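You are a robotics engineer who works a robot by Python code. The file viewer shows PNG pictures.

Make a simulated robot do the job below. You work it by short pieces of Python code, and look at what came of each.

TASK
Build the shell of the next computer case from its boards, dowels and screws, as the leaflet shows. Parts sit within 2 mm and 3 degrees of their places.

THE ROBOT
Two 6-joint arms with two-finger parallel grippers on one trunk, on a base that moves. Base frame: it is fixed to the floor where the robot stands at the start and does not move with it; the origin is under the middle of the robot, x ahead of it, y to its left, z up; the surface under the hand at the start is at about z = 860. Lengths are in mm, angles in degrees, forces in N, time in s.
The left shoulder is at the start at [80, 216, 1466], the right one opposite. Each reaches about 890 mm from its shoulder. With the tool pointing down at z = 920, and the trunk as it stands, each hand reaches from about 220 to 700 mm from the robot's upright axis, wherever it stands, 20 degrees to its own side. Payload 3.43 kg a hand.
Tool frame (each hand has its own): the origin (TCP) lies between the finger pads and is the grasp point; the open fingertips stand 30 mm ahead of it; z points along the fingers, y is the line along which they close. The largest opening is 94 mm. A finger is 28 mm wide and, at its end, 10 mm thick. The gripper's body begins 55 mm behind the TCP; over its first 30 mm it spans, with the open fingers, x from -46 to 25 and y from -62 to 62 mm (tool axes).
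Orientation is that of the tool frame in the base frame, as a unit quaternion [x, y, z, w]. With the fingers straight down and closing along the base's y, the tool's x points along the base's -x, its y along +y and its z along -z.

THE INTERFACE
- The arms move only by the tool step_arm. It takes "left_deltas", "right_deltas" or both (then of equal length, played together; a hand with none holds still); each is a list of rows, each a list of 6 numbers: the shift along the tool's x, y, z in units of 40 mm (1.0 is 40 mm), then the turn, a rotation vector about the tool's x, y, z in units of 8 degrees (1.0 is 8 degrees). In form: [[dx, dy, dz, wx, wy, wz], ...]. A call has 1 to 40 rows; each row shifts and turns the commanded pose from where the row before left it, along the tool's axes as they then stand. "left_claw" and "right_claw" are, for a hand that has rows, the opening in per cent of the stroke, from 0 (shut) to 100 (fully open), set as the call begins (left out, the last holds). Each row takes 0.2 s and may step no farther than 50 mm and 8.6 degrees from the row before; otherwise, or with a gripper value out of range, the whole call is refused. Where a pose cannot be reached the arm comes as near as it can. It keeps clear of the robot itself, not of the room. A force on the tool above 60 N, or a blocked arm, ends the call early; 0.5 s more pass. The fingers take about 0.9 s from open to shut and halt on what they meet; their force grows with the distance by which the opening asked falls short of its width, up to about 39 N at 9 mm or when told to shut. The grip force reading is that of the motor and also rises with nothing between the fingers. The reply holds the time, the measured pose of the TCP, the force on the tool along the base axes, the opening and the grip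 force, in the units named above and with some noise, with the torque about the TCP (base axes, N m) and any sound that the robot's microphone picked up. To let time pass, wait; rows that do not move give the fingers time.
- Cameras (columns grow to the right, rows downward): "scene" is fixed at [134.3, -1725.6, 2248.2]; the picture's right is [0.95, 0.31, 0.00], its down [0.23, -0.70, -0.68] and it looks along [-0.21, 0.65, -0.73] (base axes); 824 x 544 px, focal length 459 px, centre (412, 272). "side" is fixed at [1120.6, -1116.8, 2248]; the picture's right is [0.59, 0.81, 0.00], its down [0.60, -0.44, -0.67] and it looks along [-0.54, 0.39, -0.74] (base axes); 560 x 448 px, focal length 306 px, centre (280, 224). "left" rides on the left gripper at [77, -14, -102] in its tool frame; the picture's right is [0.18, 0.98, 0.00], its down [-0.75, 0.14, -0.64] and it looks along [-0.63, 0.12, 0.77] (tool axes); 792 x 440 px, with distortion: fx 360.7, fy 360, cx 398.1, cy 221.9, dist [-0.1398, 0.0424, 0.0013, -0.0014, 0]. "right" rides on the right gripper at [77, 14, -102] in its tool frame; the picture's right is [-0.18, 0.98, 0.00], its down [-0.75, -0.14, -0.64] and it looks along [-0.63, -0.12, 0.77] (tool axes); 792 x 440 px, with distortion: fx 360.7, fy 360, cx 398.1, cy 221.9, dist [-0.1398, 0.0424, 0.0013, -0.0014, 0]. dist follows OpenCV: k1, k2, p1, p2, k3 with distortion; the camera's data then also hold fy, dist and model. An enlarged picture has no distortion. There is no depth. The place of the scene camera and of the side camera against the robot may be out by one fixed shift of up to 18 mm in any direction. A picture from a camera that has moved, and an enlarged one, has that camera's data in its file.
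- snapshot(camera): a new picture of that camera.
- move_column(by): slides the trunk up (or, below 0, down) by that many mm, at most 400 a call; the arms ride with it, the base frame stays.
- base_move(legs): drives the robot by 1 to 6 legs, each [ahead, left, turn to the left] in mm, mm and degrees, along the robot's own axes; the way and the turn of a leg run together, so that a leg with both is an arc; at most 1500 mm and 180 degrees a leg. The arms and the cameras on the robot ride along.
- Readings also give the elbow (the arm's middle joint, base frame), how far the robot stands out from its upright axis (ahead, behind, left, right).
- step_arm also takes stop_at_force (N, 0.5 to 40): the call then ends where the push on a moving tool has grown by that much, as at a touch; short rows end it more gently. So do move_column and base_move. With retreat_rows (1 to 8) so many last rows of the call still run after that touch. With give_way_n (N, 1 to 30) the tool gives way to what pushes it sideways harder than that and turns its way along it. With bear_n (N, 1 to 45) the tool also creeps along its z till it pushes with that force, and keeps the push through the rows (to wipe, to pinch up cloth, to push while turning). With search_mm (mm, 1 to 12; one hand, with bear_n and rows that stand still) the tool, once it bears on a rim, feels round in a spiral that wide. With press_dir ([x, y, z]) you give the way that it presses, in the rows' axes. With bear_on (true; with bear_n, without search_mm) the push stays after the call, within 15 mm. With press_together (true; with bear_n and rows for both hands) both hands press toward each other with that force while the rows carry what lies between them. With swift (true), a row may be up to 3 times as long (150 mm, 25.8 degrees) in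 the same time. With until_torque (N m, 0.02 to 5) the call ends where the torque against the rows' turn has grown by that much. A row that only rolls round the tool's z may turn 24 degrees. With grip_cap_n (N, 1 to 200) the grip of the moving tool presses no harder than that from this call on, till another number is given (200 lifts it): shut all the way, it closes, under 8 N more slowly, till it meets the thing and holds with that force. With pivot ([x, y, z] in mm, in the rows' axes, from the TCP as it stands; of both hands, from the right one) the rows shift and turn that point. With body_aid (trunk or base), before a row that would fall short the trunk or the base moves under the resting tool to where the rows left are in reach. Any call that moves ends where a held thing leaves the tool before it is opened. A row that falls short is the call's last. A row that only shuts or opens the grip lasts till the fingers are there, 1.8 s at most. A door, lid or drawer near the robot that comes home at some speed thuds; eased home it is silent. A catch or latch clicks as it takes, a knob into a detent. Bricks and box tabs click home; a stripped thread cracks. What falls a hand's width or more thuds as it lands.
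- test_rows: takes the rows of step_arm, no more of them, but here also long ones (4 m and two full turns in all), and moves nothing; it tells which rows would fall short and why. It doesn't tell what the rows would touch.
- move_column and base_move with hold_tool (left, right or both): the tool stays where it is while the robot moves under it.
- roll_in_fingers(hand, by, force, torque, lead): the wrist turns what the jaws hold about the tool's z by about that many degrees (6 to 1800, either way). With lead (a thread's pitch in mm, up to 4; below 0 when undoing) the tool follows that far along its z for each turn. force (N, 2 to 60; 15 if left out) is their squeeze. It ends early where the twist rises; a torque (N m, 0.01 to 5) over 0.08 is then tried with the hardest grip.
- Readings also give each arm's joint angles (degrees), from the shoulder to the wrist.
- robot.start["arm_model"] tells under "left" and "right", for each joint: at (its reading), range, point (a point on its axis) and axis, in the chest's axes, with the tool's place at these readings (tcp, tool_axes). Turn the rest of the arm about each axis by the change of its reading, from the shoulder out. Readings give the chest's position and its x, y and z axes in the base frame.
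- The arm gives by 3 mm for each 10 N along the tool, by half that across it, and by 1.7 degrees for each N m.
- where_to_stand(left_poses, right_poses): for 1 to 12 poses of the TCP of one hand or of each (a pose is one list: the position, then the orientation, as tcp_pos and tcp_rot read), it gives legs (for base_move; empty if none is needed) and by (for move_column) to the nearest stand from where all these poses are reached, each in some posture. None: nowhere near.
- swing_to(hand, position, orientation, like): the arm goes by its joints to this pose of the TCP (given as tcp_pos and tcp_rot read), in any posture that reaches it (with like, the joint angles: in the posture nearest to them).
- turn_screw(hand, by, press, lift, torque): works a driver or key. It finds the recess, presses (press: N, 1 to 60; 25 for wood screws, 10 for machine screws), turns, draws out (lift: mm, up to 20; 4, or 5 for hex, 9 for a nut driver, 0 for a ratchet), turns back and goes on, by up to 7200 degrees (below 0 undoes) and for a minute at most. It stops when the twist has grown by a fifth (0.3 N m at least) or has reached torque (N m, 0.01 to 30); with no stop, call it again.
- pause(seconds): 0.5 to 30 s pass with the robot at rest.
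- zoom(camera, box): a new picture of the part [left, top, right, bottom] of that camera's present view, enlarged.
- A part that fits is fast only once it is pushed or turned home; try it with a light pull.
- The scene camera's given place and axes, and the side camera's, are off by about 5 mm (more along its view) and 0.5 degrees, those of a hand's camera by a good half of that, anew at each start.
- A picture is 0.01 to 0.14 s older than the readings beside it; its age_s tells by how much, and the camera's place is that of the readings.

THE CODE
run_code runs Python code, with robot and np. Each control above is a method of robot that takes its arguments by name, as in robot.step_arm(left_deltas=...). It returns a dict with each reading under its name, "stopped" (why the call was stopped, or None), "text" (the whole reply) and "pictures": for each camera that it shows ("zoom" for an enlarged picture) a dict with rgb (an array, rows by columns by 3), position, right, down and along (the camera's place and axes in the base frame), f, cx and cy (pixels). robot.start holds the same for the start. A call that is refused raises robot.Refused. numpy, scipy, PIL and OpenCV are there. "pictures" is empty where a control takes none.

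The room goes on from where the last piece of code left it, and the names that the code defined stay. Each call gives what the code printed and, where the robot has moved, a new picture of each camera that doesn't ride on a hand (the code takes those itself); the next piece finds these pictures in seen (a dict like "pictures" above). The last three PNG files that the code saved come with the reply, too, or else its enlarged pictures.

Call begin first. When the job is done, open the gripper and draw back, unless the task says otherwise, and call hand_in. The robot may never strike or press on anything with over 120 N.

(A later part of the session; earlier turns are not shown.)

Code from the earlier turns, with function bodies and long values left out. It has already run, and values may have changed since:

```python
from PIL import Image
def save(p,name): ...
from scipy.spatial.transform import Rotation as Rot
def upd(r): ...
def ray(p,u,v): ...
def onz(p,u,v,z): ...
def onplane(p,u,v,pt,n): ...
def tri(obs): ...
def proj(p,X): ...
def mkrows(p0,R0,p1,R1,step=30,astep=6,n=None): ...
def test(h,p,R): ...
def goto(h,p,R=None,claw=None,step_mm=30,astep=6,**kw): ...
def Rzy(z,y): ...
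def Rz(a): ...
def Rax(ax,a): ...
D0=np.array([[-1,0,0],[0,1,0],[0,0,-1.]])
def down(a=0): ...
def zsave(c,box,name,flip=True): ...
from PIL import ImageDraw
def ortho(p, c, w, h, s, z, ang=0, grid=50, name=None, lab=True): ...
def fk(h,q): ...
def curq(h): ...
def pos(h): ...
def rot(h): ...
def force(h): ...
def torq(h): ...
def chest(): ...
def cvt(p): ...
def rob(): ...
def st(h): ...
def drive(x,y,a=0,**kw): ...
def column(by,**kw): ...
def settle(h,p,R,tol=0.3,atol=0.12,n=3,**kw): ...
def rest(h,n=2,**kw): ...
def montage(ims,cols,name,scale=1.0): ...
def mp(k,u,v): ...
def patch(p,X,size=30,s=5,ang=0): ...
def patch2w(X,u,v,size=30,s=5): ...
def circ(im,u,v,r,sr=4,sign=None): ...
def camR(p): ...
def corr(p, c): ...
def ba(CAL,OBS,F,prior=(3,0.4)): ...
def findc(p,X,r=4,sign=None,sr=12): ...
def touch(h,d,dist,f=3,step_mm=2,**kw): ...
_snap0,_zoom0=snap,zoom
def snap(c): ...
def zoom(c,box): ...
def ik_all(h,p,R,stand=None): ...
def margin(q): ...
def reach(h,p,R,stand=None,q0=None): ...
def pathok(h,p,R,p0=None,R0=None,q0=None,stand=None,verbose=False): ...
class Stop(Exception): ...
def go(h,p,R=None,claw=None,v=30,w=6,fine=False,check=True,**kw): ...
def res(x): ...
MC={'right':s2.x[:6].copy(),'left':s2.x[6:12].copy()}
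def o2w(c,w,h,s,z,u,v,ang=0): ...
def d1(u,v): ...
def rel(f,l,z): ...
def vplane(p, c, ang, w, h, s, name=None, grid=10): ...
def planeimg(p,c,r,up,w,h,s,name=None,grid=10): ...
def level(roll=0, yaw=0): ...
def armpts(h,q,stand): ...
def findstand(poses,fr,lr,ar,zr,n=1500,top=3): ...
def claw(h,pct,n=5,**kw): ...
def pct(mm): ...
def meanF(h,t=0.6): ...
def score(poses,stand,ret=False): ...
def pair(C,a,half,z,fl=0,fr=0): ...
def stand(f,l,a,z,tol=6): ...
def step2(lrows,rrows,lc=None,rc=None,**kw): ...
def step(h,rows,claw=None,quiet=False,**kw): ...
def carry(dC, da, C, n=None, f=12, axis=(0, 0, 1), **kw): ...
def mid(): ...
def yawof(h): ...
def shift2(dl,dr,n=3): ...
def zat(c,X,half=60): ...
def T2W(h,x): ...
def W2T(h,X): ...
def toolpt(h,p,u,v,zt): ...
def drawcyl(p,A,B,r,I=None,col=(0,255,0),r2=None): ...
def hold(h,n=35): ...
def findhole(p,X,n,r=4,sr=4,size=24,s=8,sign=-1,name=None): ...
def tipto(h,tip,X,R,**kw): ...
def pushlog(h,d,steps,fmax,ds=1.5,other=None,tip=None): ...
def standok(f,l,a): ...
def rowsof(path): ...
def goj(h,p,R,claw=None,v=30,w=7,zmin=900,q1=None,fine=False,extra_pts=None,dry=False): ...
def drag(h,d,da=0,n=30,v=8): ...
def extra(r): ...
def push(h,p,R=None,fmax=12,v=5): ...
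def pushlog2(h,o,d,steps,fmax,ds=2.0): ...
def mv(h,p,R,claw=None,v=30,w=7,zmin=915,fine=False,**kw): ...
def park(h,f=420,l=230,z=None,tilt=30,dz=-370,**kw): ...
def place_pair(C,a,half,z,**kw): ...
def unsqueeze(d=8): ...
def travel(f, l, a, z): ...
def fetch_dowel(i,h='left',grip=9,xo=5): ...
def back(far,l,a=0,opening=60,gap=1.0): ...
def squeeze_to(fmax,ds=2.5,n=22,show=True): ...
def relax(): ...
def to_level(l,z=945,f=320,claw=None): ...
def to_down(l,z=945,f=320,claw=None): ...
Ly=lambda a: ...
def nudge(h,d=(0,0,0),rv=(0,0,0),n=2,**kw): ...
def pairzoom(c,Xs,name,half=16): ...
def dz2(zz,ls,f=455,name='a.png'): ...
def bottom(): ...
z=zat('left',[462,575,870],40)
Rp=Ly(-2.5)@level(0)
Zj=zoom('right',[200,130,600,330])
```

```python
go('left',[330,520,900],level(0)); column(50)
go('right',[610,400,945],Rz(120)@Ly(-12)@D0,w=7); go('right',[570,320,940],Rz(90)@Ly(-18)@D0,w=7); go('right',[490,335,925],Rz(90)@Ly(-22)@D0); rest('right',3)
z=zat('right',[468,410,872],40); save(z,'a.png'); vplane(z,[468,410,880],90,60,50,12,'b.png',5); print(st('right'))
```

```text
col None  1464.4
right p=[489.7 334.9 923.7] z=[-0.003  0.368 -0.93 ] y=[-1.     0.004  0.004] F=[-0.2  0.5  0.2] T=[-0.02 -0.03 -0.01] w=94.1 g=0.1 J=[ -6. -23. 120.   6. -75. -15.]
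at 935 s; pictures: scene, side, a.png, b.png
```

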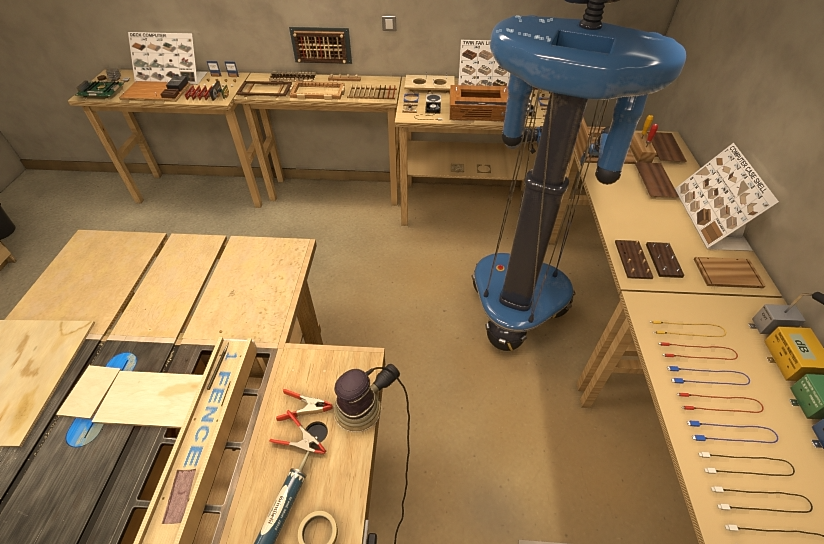

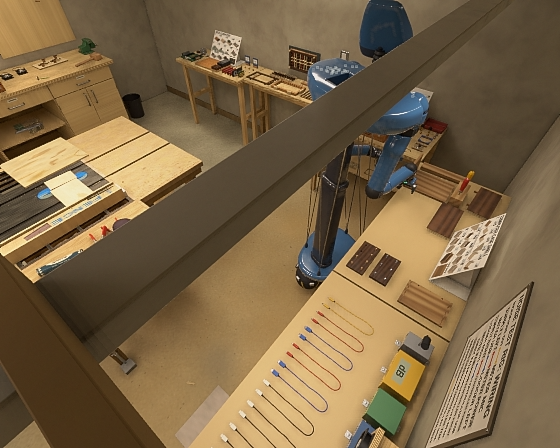

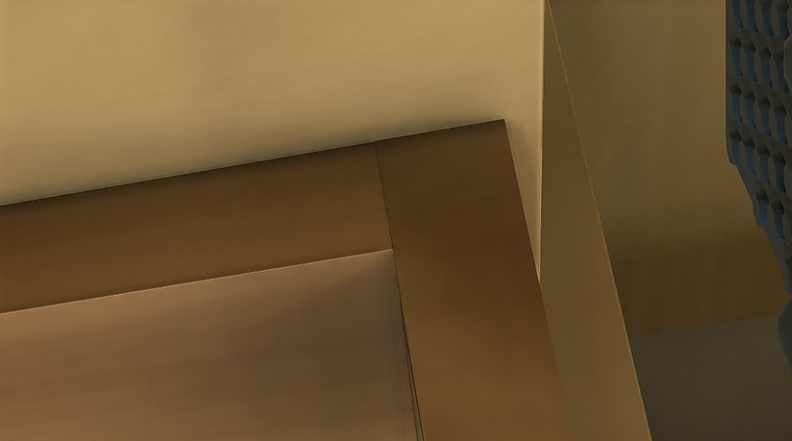

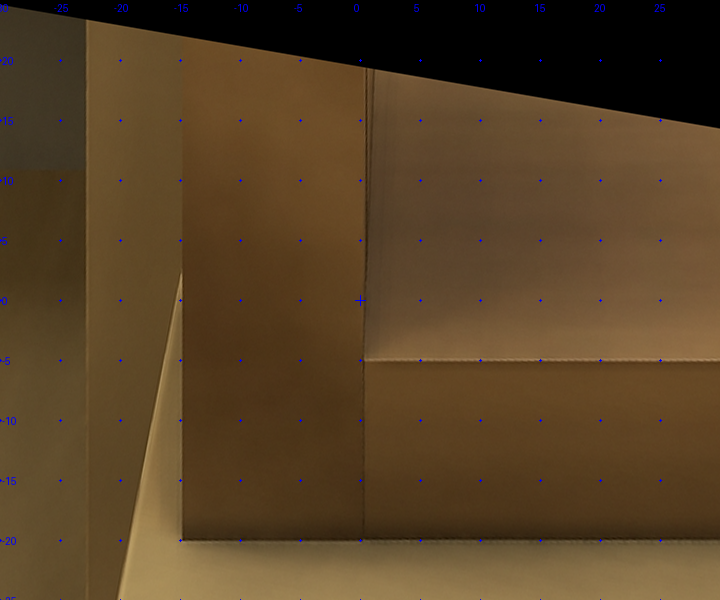

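```python
ZB=875.5; ZH=867.9
go('right',[540,300,1000],Rz(80)@Ly(-25)@D0); park('right',l=290)
go('left',[290,520,980],Ly(-40)@down(10)); park('left')
SCR=[np.array([634.2,-229,896.2]),np.array([633.3,-299.1,896.2]),np.array([632.8,-369.1,896.2]),np.array([689.1,-229.4,896.2]),np.array([688.5,-299.5,896.2]),np.array([688,-369.6,896.2])]
def fetch_screw(i,h='left',grip=7,xo=5):
    d=SCR[i]
    mv(h,d+[xo,0,60],down(0),claw=pct(36),w=8)
    go(h,d+[xo,0,30-grip+12],down(0),v=15,fine=True); rest(h,1)
    z=zat(h,d,45); X,r,I=findhole(z,d,[0,0,1],r=3.85,sr=2.5,sign=None); print('screw seen',X,r)
    if abs(r-3.85)<0.5: d=X
    go(h,d+[xo,0,30-grip],down(0),v=6,fine=0.7)
    claw(h,0,6); a=W2T(h,d); print(st(h),a)
    go(h,pos(h)+[0,0,22],v=4,stop_at_force=8); go(h,pos(h)+[0,0,40],v=15)
    z=zat(h,T2W(h,[xo,0,38]),50); 
    J=drawcyl(z,T2W(h,[a[0],0.5,a[2]]),T2W(h,[a[0],0,a[2]+35]),3.85,r2=0.5); J.paste(I,(0,0)); J.save('a.png')
    return np.array([a[0],0,a[2]+35]),z
travel(120,-500,0,1470)
TIP,z=fetch_screw(0); print(TIP)
```

```text
col None  1469.4
drive None  [73.5 54.6 70.2]
drive None  [  62.6 -495.9   -2.1]
drive None  [ 120.8 -498.9    0.2]
screw seen [ 634.497 -227.602  896.2  ] 3.9591724540069366
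left p=[ 638.6 -227.1  918.9] z=[ 0.002  0.002 -1.   ] y=[-0.     1.     0.002] F=[-0.6  0.3 -0.4] T=[-0.03  0.01  0.  ] w=6.1 g=39.4 J=[  7.  14.  83.  -0. -96.  -7.] [ 4.164 -0.499 22.69 ]
[ 4.164  0.    57.69 ]
at 968 s; pictures: scene, side, a.png
```

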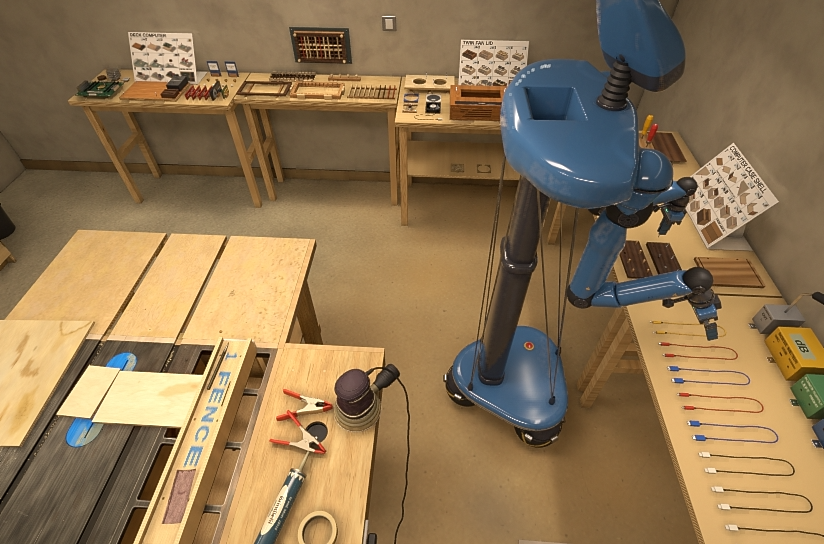

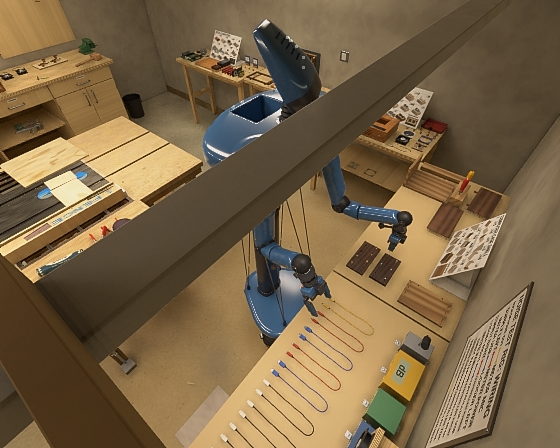

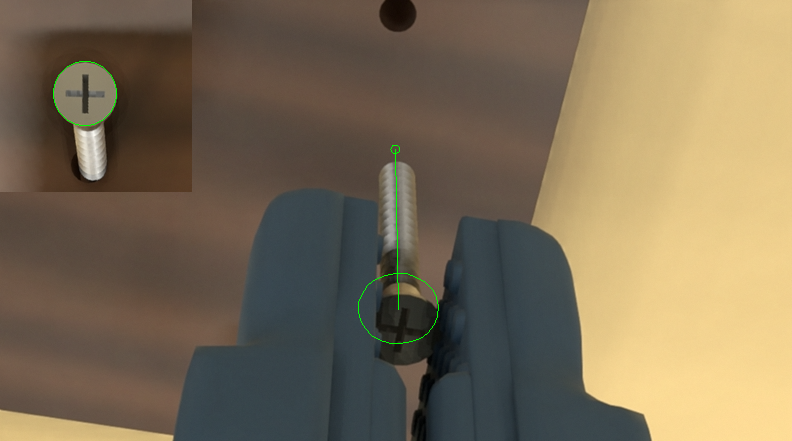

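```python
a=toolpt('left',z,403,331,22.7); b=toolpt('left',z,397.5,180,53.5); print(a,b)
TIP=np.array([b[0],b[1],57.7])
park('left'); SB=(205,70,68,1420); travel(*SB)
mv('right',[640,400,965],Rz(110)@Ly(-15)@D0,claw=pct(80),w=8); go('right',[620,520,940],down(170),w=8); go('right',[620,520,913],down(180),v=10,w=4); touch('right',[0,0,-1],14,3,1); hold('right',30)
mv('left',[300,520,960],Ly(-45)@down(10)); go('left',[320,520,900],level(0))
H=np.array([453.2,520,ZH]); tipto('left',TIP,H+[-14,0,8],level(0),fine=True); rest('left',2)
z=zat('left',H,45); X,r,I=findhole(z,H,[-1,0,0],r=4,sign=None); print(X,r); J=Image.fromarray(np.asarray(z['rgb']).astype(np.uint8)); J.paste(I,(0,0)); J.save('a.png'); print(st('left'))
print(W2T('left',T2W('left',[0,0,0])))
```

```text
[ 1.881  1.351 22.7  ] [ 2.56   0.552 53.5  ]
drive None  [  76.7 -499.4    0.1]
drive None  [76.2 68.1 68.4]
drive None  [209.1  73.8  67.8]
col None  1422.8
  >> stopped in row 11 (right hand): touch
right p=[621.9 519.  906.8] z=[ 0.002 -0.    -1.   ] y=[-0.004 -1.     0.   ] F=[-2.  -3.2 30.1] T=[-0.4   0.2  -0.05] w=79.9 g=0.0 J=[  -0.   23.   75.    0.  -98. -112.]
[453.2   520.854 868.846] 3.75884131577784
left p=[382.  521.1 879.3] z=[ 1.    -0.001 -0.006] y=[ 0.001  1.    -0.001] F=[-0.1  0.5 -0.7] T=[ 0.   -0.02  0.01] w=6.1 g=38.6 J=[  -3.    5.   56.  103.  -68. -121.]
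[0. 0. 0.]
at 1000 s; pictures: scene, side, a.png
```

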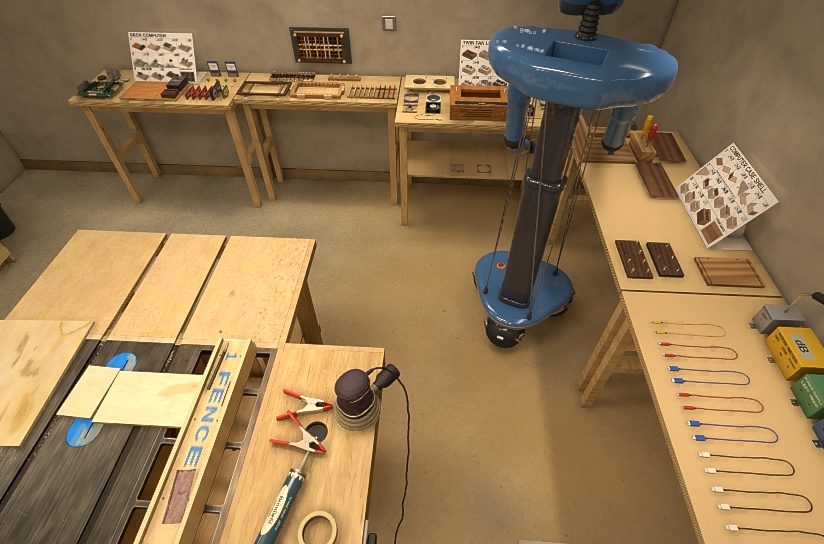

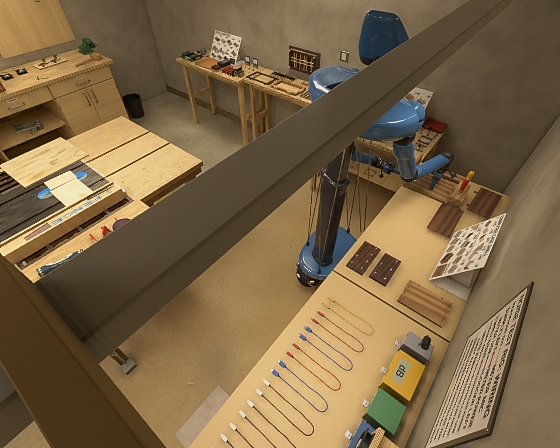

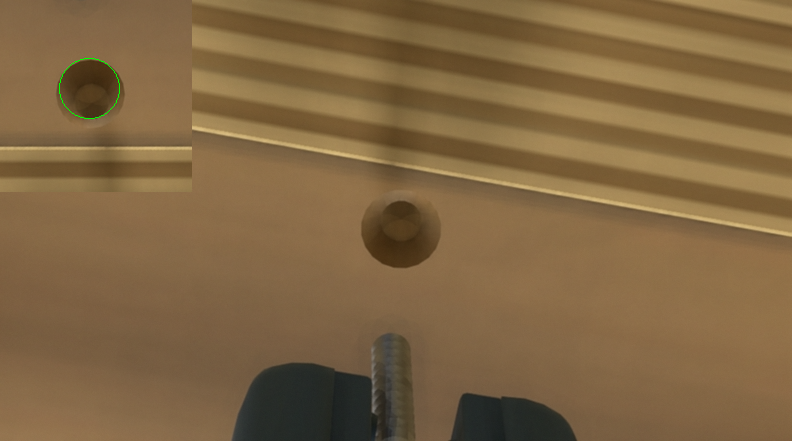

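```python
H=onplane(z,401,229,[453.2,0,0],[1,0,0]); print(H, toolpt('left',z,391,351,53.5))
b=toolpt('left',z,391,351,53.5); TIP=np.array([b[0],b[1],57.7])
tipto('left',TIP,H+[-3,0,0],level(0),fine=0.7); print(T2W('left',TIP))
z=zat('left',H,45); save(z,'a.png')
touch('left',[1,0,0],24,4,0.8); print(T2W('left',TIP),st('left'))
z=zat('left',H,45); save(z,'b.png')
```

```text
[453.2   520.801 868.195] [ 5.146 -0.275 53.5  ]
[449.865 519.227 869.428]
  >> stopped in row 8 (left hand): touch
[452.687 522.366 868.419] left p=[395.  522.6 873.2] z=[1.    0.001 0.006] y=[-0.001  1.     0.005] F=[-0.7  0.4 -0.2] T=[ 0.01 -0.01  0.01] w=6.1 g=38.8 J=[  -5.    7.   52.  105.  -67. -124.]
at 1006 s; pictures: scene, side, a.png, b.png
```

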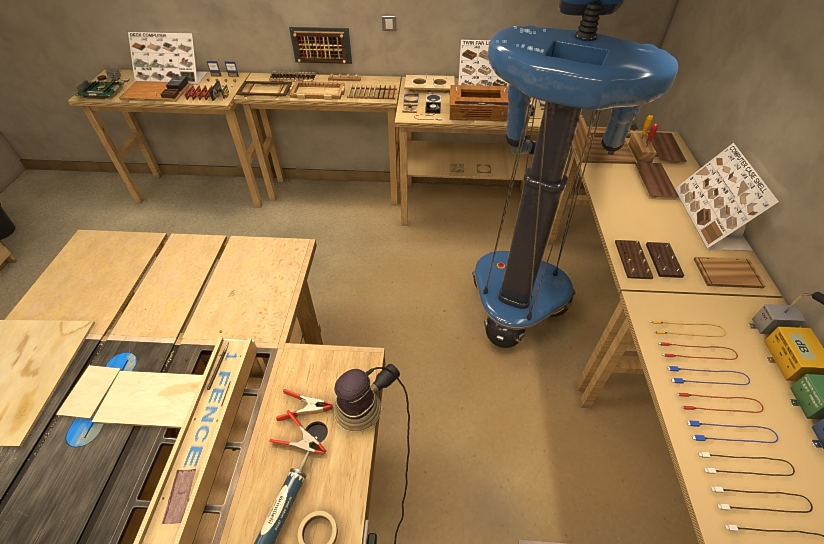

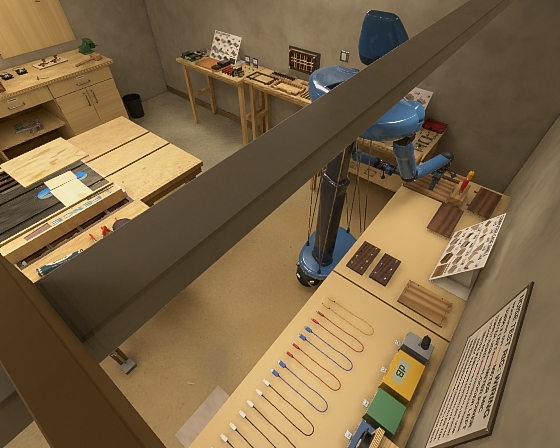

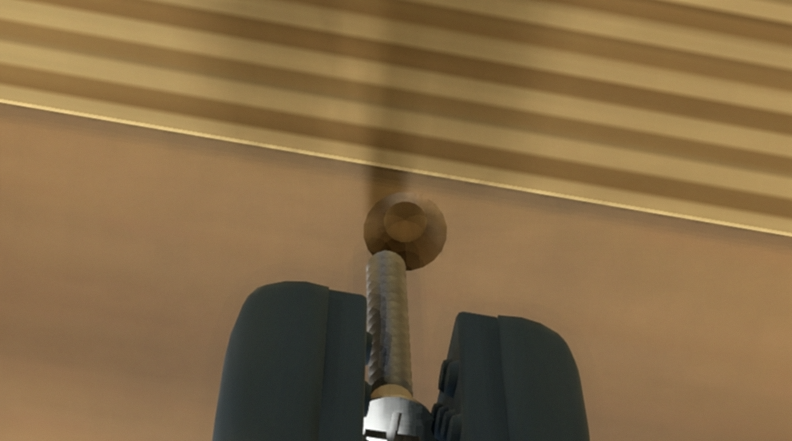

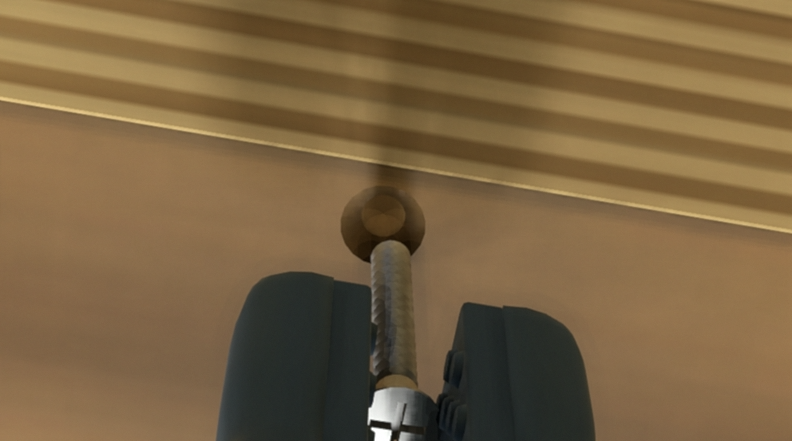

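```python
Htouch=T2W('left',TIP); Hs=onplane(z,383,224,[Htouch[0],0,0],[1,0,0]); print('hole in tool',W2T('left',Hs), 'shank end',toolpt('left',z,391,260,53.5))
nudge('left',[-3,0,0]); z=zat('left',T2W('left',[4,0,42]),36); save(z,'a.png')
```

```text
hole in tool [ 5.497 -3.284 57.696] shank end [ 3.812 -2.147 53.5  ]
at 1007 s; pictures: scene, side, a.png
```

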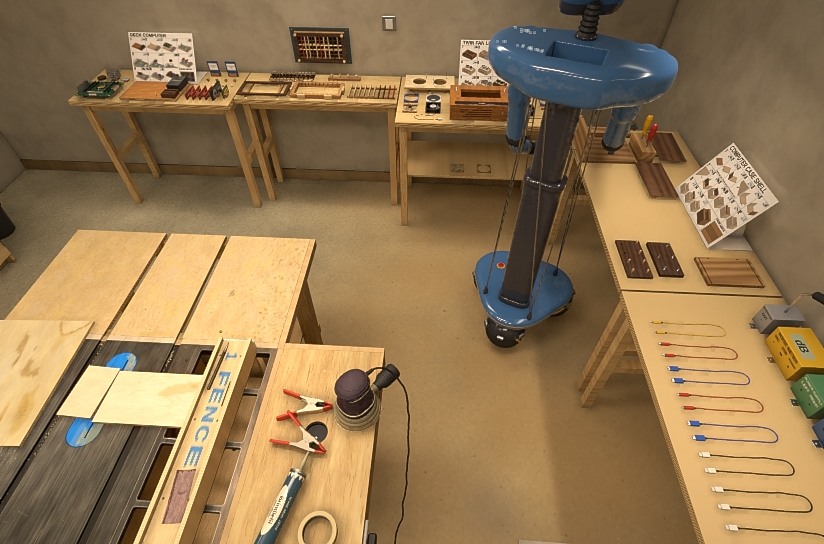

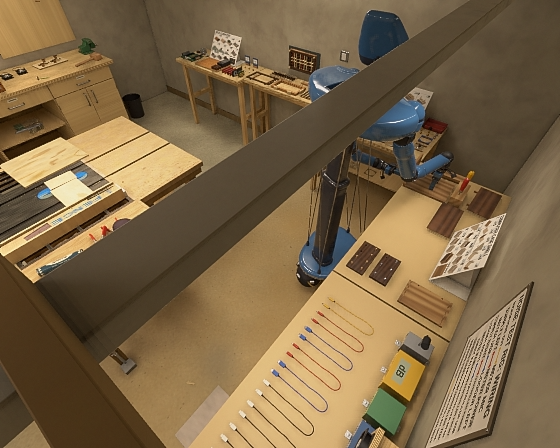

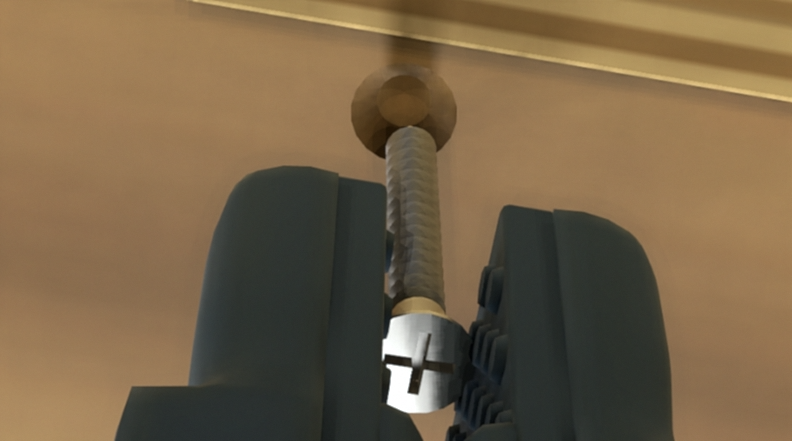

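```python
MOUNT={}
for h in('left','right'):
    p=robot.start['pictures'][h]; Rt_=Rot.from_quat(robot.start[h+'_tcp_rot']).as_matrix(); Rc=np.stack([p['right'],p['down'],p['along']],1); U,_,V=np.linalg.svd(Rc)
    MOUNT[h]=(Rt_.T@(U@V),Rt_.T@(np.array(p['position'])-np.array(robot.start[h+'_tcp_pos']))); print(MOUNT[h][1])
def _tool(c,f):
    U,_,V=np.linalg.svd(camR(f)); Rt_=(U@V)@MOUNT[c][0].T; return f['position']-Rt_@MOUNT[c][1],Rt_
def snap(c):
    f=_snap0(c)
    if c not in MC: return f
    p=corr(f,MC[c]); p['tool']=_tool(c,f); return p
def zoom(c,box):
    p=_zoom0(c,box)
    if c in MC:
        f=_snap0(c); Rf=camR(f); U,_,V=np.linalg.svd(Rf); Rf=U@V
        dR=Rf@Rot.from_rotvec(np.radians(MC[c][3:6])).as_matrix()@Rf.T
        p=dict(p); tp,tR=_tool(c,f); p['tool']=(tp+p['position']-f['position'],tR); p['position']=p['position']+Rf@MC[c][:3]
        for k in('right','down','along'): p[k]=dR@p[k]
    return p
def pT(p,x): return p['tool'][0]+p['tool'][1]@np.array(x,float)
def pW(p,X): return p['tool'][1].T@(np.array(X,float)-p['tool'][0])
def toolpt(h,p,u,v,zt): return pW(p,onplane(p,u,v,pT(p,[0,0,zt]),p['tool'][1][:,2]))
z=zat('left',T2W('left',[4,0,42]),36); print(z['tool'][0],pos('left')); save(z,'a.png')
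print('head',toolpt('left',z,420,363,22.7),'shank end',toolpt('left',z,411,151,53.5),'hole',pW(z,onplane(z,404,112,[452.7,0,0],[1,0,0])))
```

```text
[  77.8  -15.2 -102.5]
[  76.296   13.3   -102.053]
[392.727 523.127 872.422] [393.154 521.313 872.5  ]
head [ 3.967 -0.058 22.7  ] shank end [ 4.409 -0.895 53.5  ] hole [ 4.58  -1.528 59.951]
at 1007 s; pictures: a.png
```

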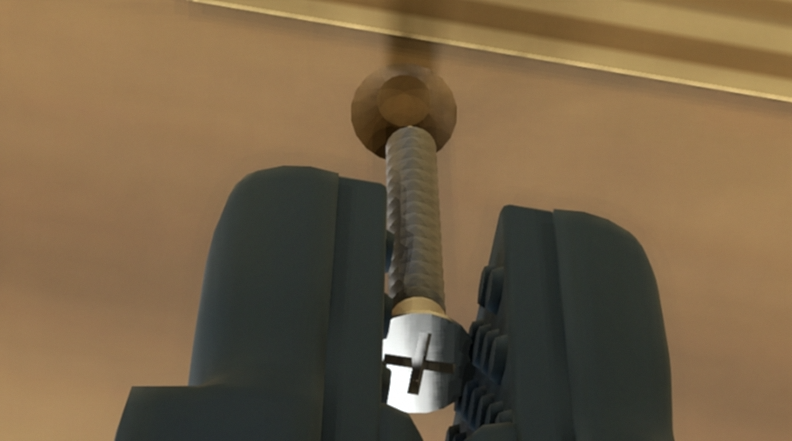

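```python
MOUNT={h:(MOUNT[h][0],np.array([77,-14 if h=='left' else 14,-102.])) for h in MOUNT}
nudge('left',[-9,0,6]); cmd=np.zeros(3); rows_=[]
rng=np.random.default_rng(1)
for i in range(14):
    d=np.array([0,rng.choice([-1.5,-0.7,0.7,1.5]),0]); d[1]-=0.3*cmd[1]; cmd+=d
    nudge('left',d,n=3); z=zat('left',[452.7,520.8,868.2],36)
    X,r,I=findhole(z,pT(z,[pW(z,[452.7,520.8,868.2])[0],pW(z,[452.7,520.8,868.2])[1],69]),-z['tool'][1][:,2],r=4.2,sr=2,sign=None)
    rows_.append([cmd[1],pos('left')[1],z['tool'][0][1],-pW(z,X)[1],r,pos('left')[2],z['tool'][0][2],pW(z,X)[0]])
A=np.array(rows_); print((A-A.mean(0)).round(2))
for n,i in(('cmd',0),('reading',1),('picture pose',2)): print(n,np.std(A[:,i]-A[:,3]).round(2))
print('z: true sd',A[:,7].std().round(2),'reading err',np.std(A[:,5]-A[:,7]).round(2),'picture err',np.std(A[:,6]-A[:,7]).round(2))
```

```text
[[-1.11 -1.01 -1.27 -0.81 -0.    0.21  0.6   0.78]
 [-0.2  -0.24  1.4   0.52 -0.02  0.51  0.79  1.31]
 [ 1.24  0.39  0.86  0.95  0.    0.11  0.61  0.42]
 [ 2.25  3.56  1.33  2.18  0.01 -0.09  0.28 -0.11]
 [-0.05  0.56 -0.17 -0.36 -0.01 -0.29  0.21 -0.14]
 [-1.66 -1.73 -2.29 -1.57 -0.01 -0.79 -0.41 -0.28]
 [ 0.22  0.61  0.05  0.16 -0.02  0.01 -0.37 -0.08]
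 [ 1.53  0.83  0.87  1.1   0.02  0.31 -0.49 -0.53]
 [-0.55 -1.02 -1.1  -1.34  0.03  0.41 -0.88 -0.87]
 [-1.21 -2.64 -2.38 -2.12  0.04  0.01 -0.82  0.  ]
 [ 0.53  1.34  2.35  1.11  0.    0.41  0.28 -0.32]
 [-0.45 -0.45  0.89  0.16 -0.01  0.11  0.07  0.44]
 [-1.14 -0.04 -1.58 -0.65 -0.    0.01  0.29 -0.07]
 [ 0.58 -0.17  1.04  0.67 -0.03 -0.89 -0.16 -0.56]]
cmd 0.49
reading 0.65
picture pose 0.63
z: true sd 0.55 reading err 0.56 picture err 0.39
at 1020 s; pictures: scene, side, 1205_zoom.png, 1209_zoom.png, 1213_zoom.png
```

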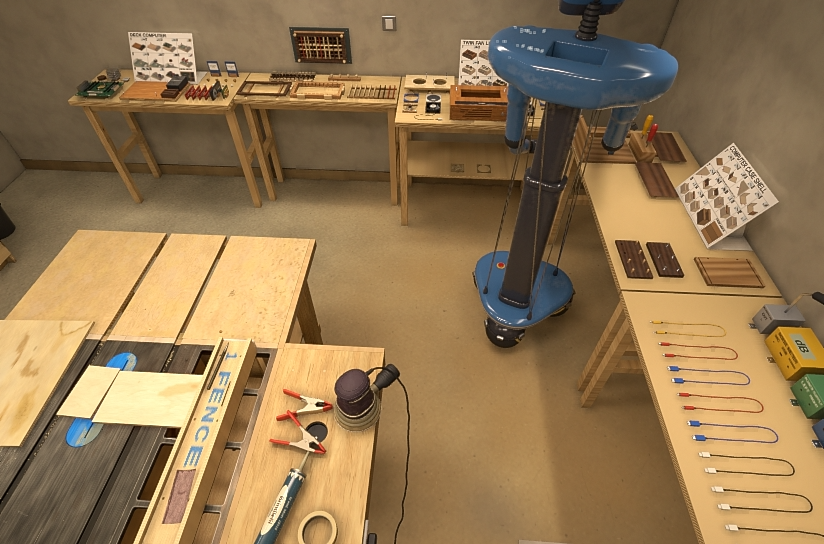

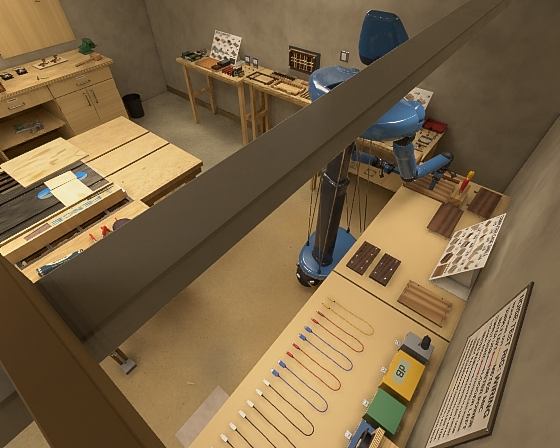

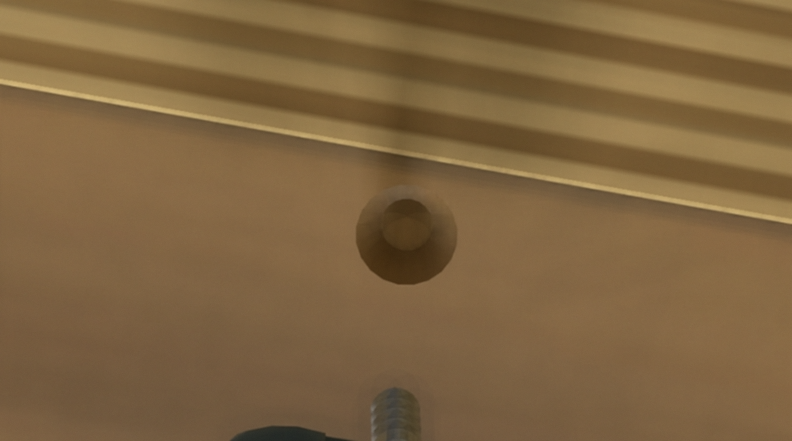

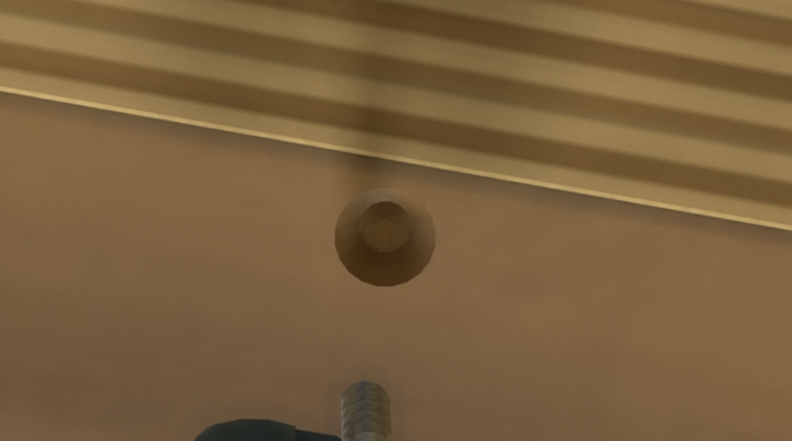

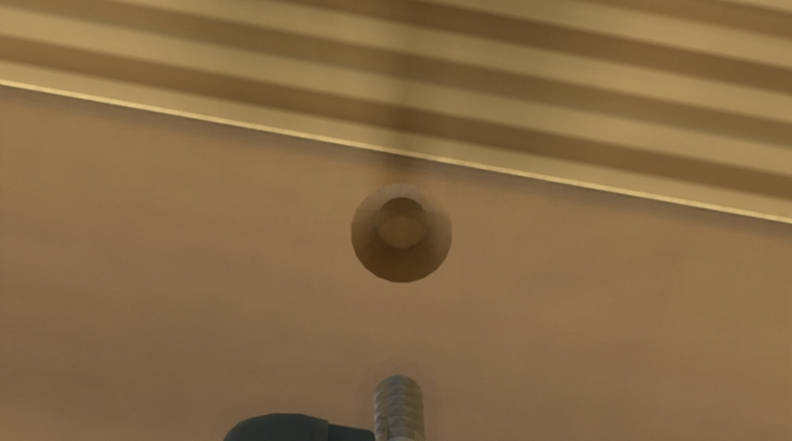

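```python
def servo(h,tip,H,n,gap,r=4.2,sign=None,it=4,tol=0.35,half=36,sr=2.5):
    # bring the tip to 'gap' before the hole; lateral offsets come from the picture alone
    n=np.array(n,float); H=np.array(H,float)
    for i in range(it):
        z=zat(h,H,half); X,rr,I=findhole(z,H,n,r=r,sr=sr,sign=sign)
        e=X+n*gap-pT(z,tip); lat=e-n*(e@n)
        print('   servo',e.round(2),round(rr,2))
        if abs(rr-r)>0.6: z['I']=I; print('   hole not found'); return z,False
        if np.linalg.norm(lat)<tol and abs(e@n)<1.5: break
        nudge(h,lat*0.9+n*(e@n)*0.7,n=3)
    z['I']=I; return z,True
def show(z,name='a.png',tip=None):
    J=Image.fromarray(np.asarray(z['rgb']).astype(np.uint8))
    if 'I' in z: J.paste(z['I'],(0,0))
    if tip is not None:
        u,v=proj(z,pT(z,tip))[0]; ImageDraw.Draw(J).ellipse([u-3,v-3,u+3,v+3],outline=(255,0,0))
    J.save(name)
z=zat('left',T2W('left',[4,0,42]),36); save(z,'c.png')
TIP=toolpt('left',z,410,126,57.7); print(TIP)
H=np.array([452.7,520.8,868.2])
nudge('left',H+[-4,0,2.5]-T2W('left',TIP),n=3)
z,ok=servo('left',TIP,H,[-1,0,0],4.0); show(z,'a.png',TIP)
```

```text
[ 5.032  0.198 57.7  ]
   servo [-0.5  -0.02 -2.29] 4.21
   servo [-1.05 -0.47 -1.6 ] 4.21
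   servo [0.17 0.41 0.07] 4.22
   servo [0.17 0.39 0.07] 4.23
at 1024 s; pictures: scene, side, c.png, a.png
```

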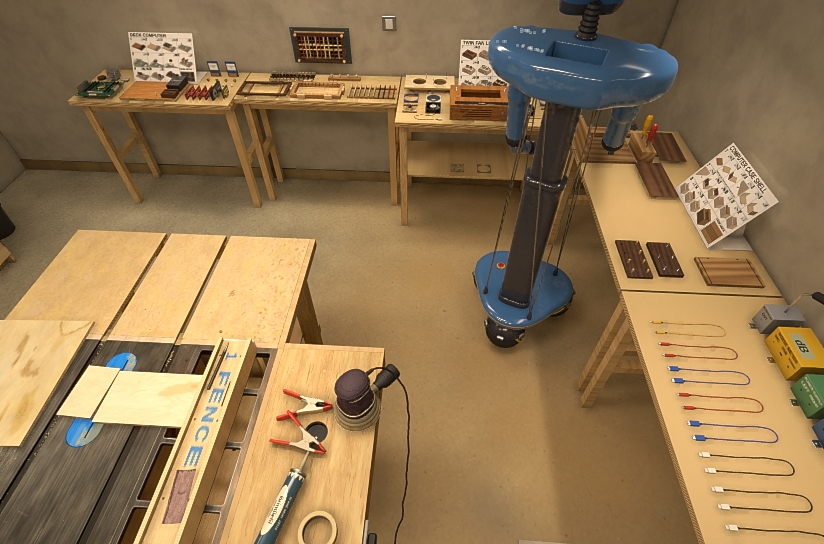

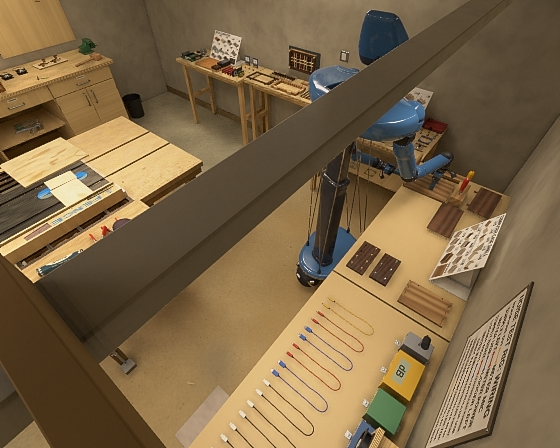

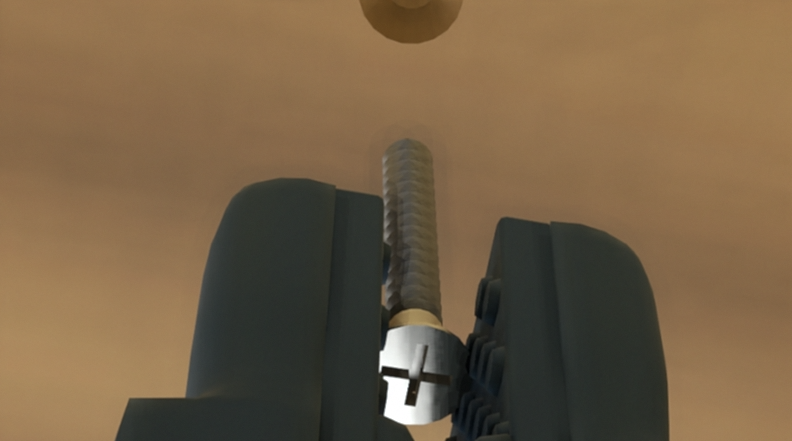

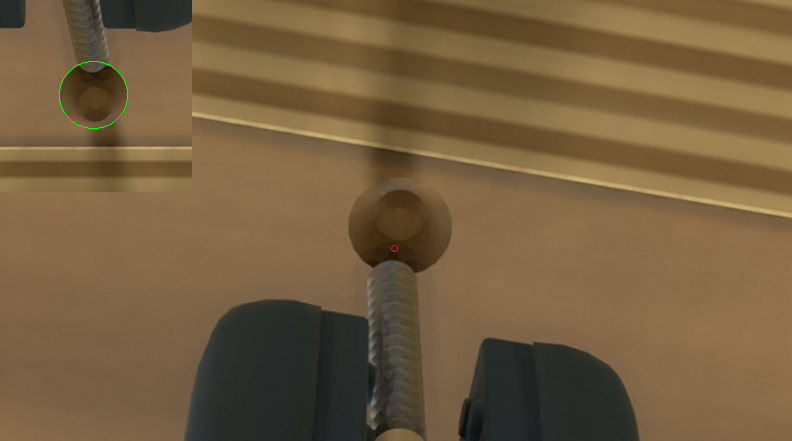

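```python
TIP=toolpt('left',z,392,261,57.7); print(TIP)
z,ok=servo('left',TIP,H,[-1,0,0],3.0,it=3); 
touch('left',[1,0,0],24,3,0.8); print(T2W('left',TIP),st('left'))
z=zat('left',H+[-8,0,0],36); show(z,'b.png',TIP)
```

```text
[ 3.917  0.182 57.7  ]
   servo [ 1.42  0.22 -0.84] 4.21
   servo [ 0.91 -0.02  0.54] 3.89
   servo [ 0.12 -0.34 -0.41] 4.23
  >> stopped in row 8 (left hand): touch
[454.604 521.058 870.34 ] left p=[396.9 520.9 873.9] z=[ 1.    -0.001  0.006] y=[0.001 1.    0.003] F=[ 0.1 -1.4 -0.4] T=[ 0.02 -0.03 -0.05] w=6.1 g=38.9 J=[  -6.    7.   52.  105.  -67. -124.]
at 1029 s; pictures: scene, side, b.png
```

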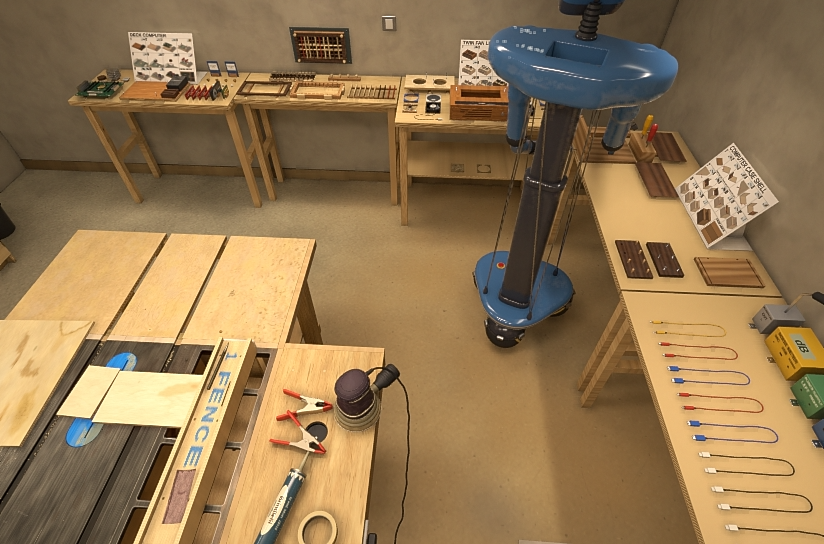

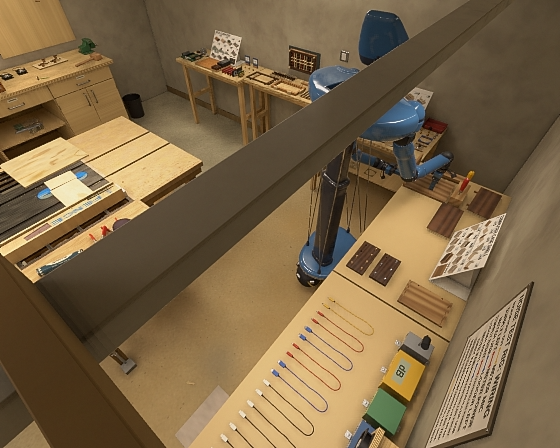

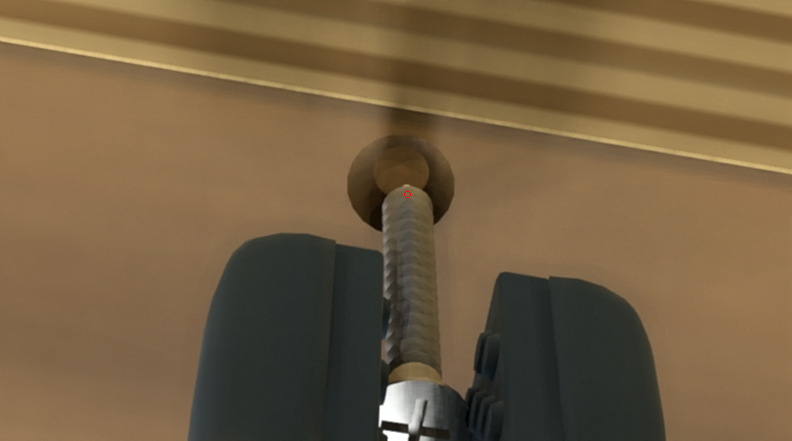

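```python
nudge('left',[0,-0.4,-0.9]); 
touch('left',[1,0,0],20,6,0.8); print(T2W('left',TIP),st('left'))
z=zat('left',H+[-8,0,0],36); show(z,'b.png',TIP)
```

```text
>> stopped in row 22 (left hand): touch
[470.025 520.884 868.548] left p=[412.3 520.8 872.2] z=[ 1.    -0.002  0.005] y=[0.002 1.    0.002] F=[-0.9 -1.4  0.8] T=[ 0.03 -0.06 -0.03] w=6.1 g=38.7 J=[  -8.    9.   48.  107.  -65. -126.]
at 1035 s; pictures: scene, side, b.png
```

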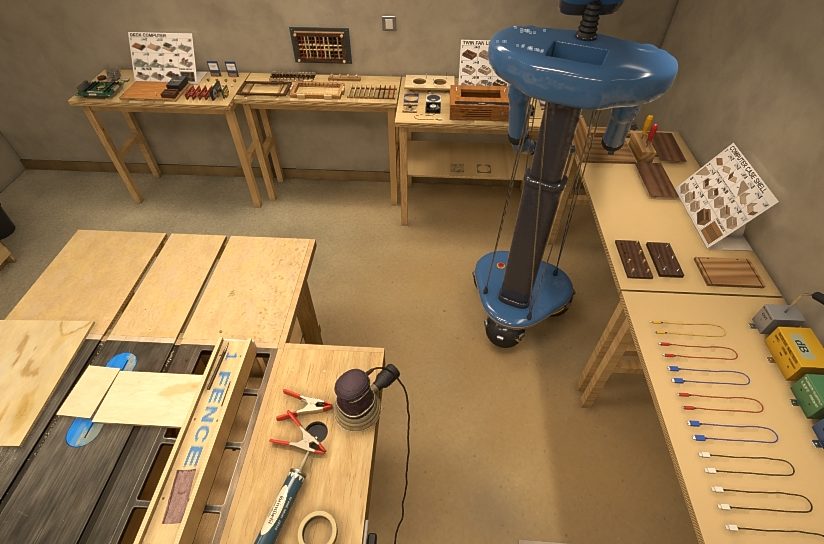

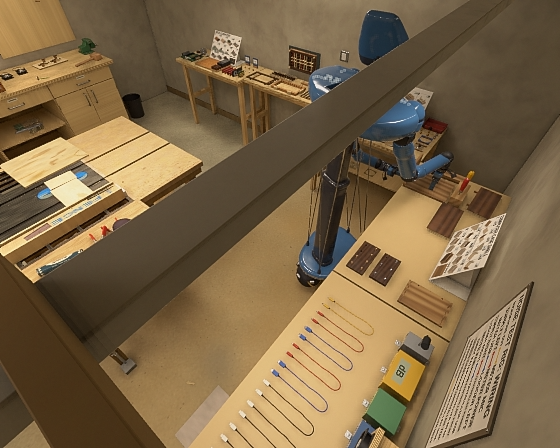

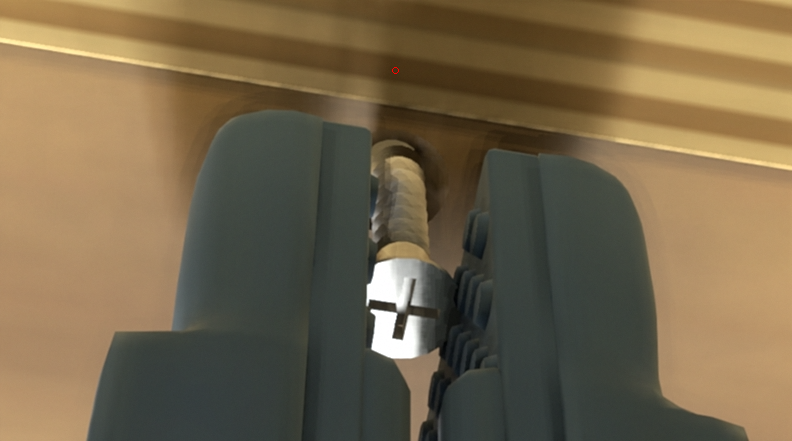

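```python
r=step('left',[[0]*6]*3+[[0,0,0,0,0,0.5]]*9+[[0]*6]*2,bear_n=12,pivot=[4.2,0.3,40.0]); print(T2W('left',TIP),st('left'))
step('left',[[0,0,-3/40,0,0,0],[0]*6]); print(st('left'))
claw('left',40,5); go('left',pos('left')+[-30,0,0],v=8); go('left',[375,520.8,878],level(0),claw=70); rest('left',2)
z=zat('left',H+[-9,0,0],30); I=drawcyl(z,H,H+[-18,0,0],4); I.save('a.png'); Zs=z
```

```text
[469.985 521.153 867.136] left p=[412.3 518.7 869.7] z=[ 1.    -0.     0.009] y=[-0.005  0.812  0.583] F=[-12.2  -1.3   1.7] T=[-0.08 -0.01  0.01] w=6.4 g=39.3 J=[  -8.    9.   48.  108.  -65. -163.]
left p=[412.2 518.7 869.9] z=[1.    0.    0.008] y=[-0.005  0.811  0.586] F=[-7.8 -2.5  0.7] T=[-0.03  0.01 -0.04] w=6.4 g=39.2 J=[  -8.    9.   48.  108.  -65. -163.]
at 1044 s; pictures: scene, side, a.png
```

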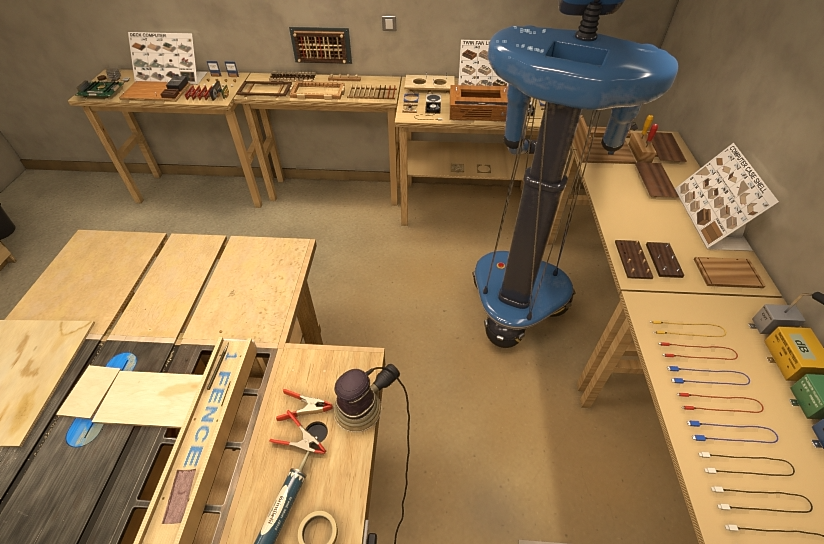

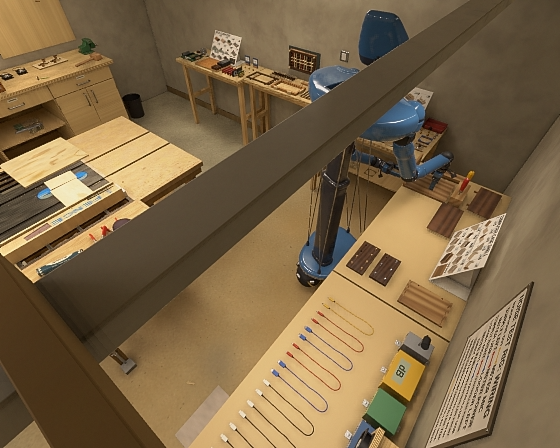

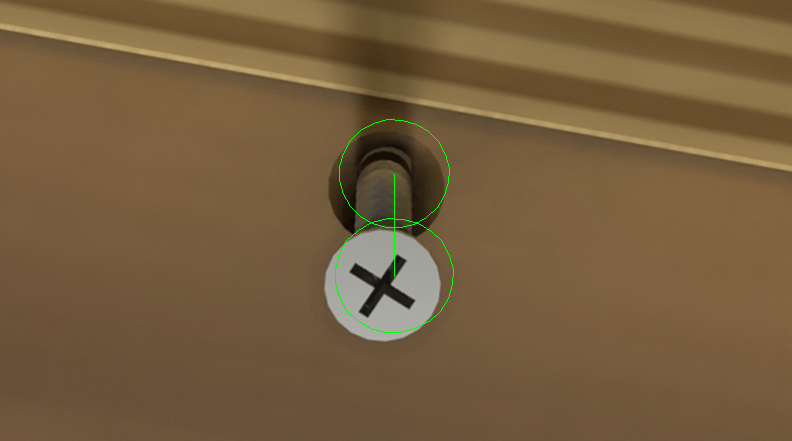

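```python
def unhold(h,up=35):
    step(h,[[0,0,-8/40,0,0,0]]*3); go(h,pos(h)+[0,0,up-10],v=15)
unhold('right'); go('right',[620,400,965],Rz(110)@Ly(-15)@D0,w=8); park('right',l=290)
go('left',[310,520,900],level(0)); go('left',[290,520,990],Ly(-45)@down(10)); park('left')
poses=[('left',[784,464,1021],down(0)),('left',[784,464,1105],down(0)),('left',[770,464,1100],down(0))]
sD=findstand(poses,(0,220),(-100,400),(-10,40),(1480,1505),n=300,top=2)
```

```text
12.9 [  76.  159.   -6. 1505.] [[16, 51, 31, 0, -82, -9], [16, 48, 52, 0, -100, -9], [16, 45, 57, 0, -102, -10]]
12.9 [ 185.  346.   21. 1505.] [[-32, 51, 31, 0, -82, 11], [-32, 48, 52, 0, -100, 11], [-32, 45, 57, 0, -102, 11]]
at 1056 s; pictures: scene, side
```

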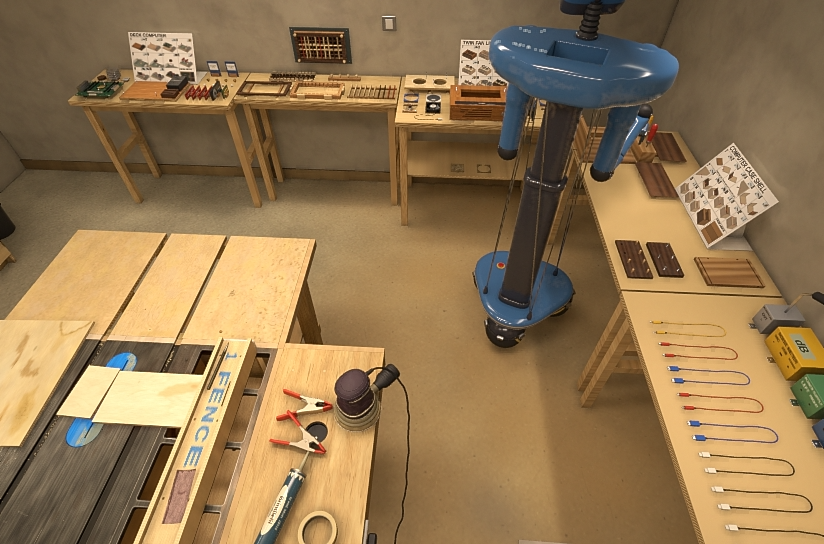

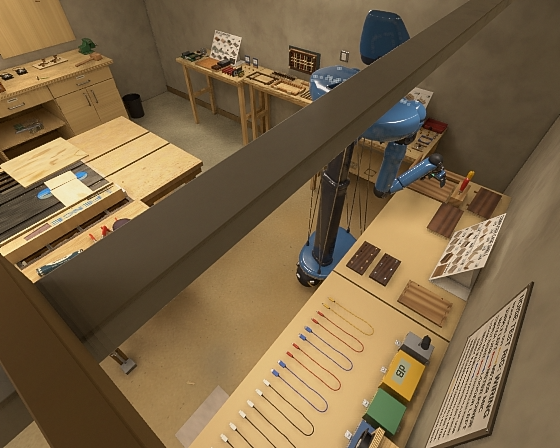

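```python
SD=(105,170,0,1503); travel(*SD)
mv('left',[700,464,1120],Ly(-12)@down(0),claw=pct(56)); go('left',[778,464,1100],down(0),v=15); rest('left',2)
z=zat('left',[783.5,463.3,1056],60); X,r,I=findhole(z,[783.5,463.3,1056],[0,0,1],r=10.5,sr=4,size=50,sign=None); print(X,r); z['I']=I.resize((200,200)); show(z)
```

```text
col None  1503.4
drive None  [84.8 69.6 67.7]
drive None  [ 76.5 169.4   0.6]
drive None  [105.4 166.9  -0.2]
[ 784.72   463.878 1056.   ] 10.620060706376016
at 1070 s; pictures: scene, side, a.png
```

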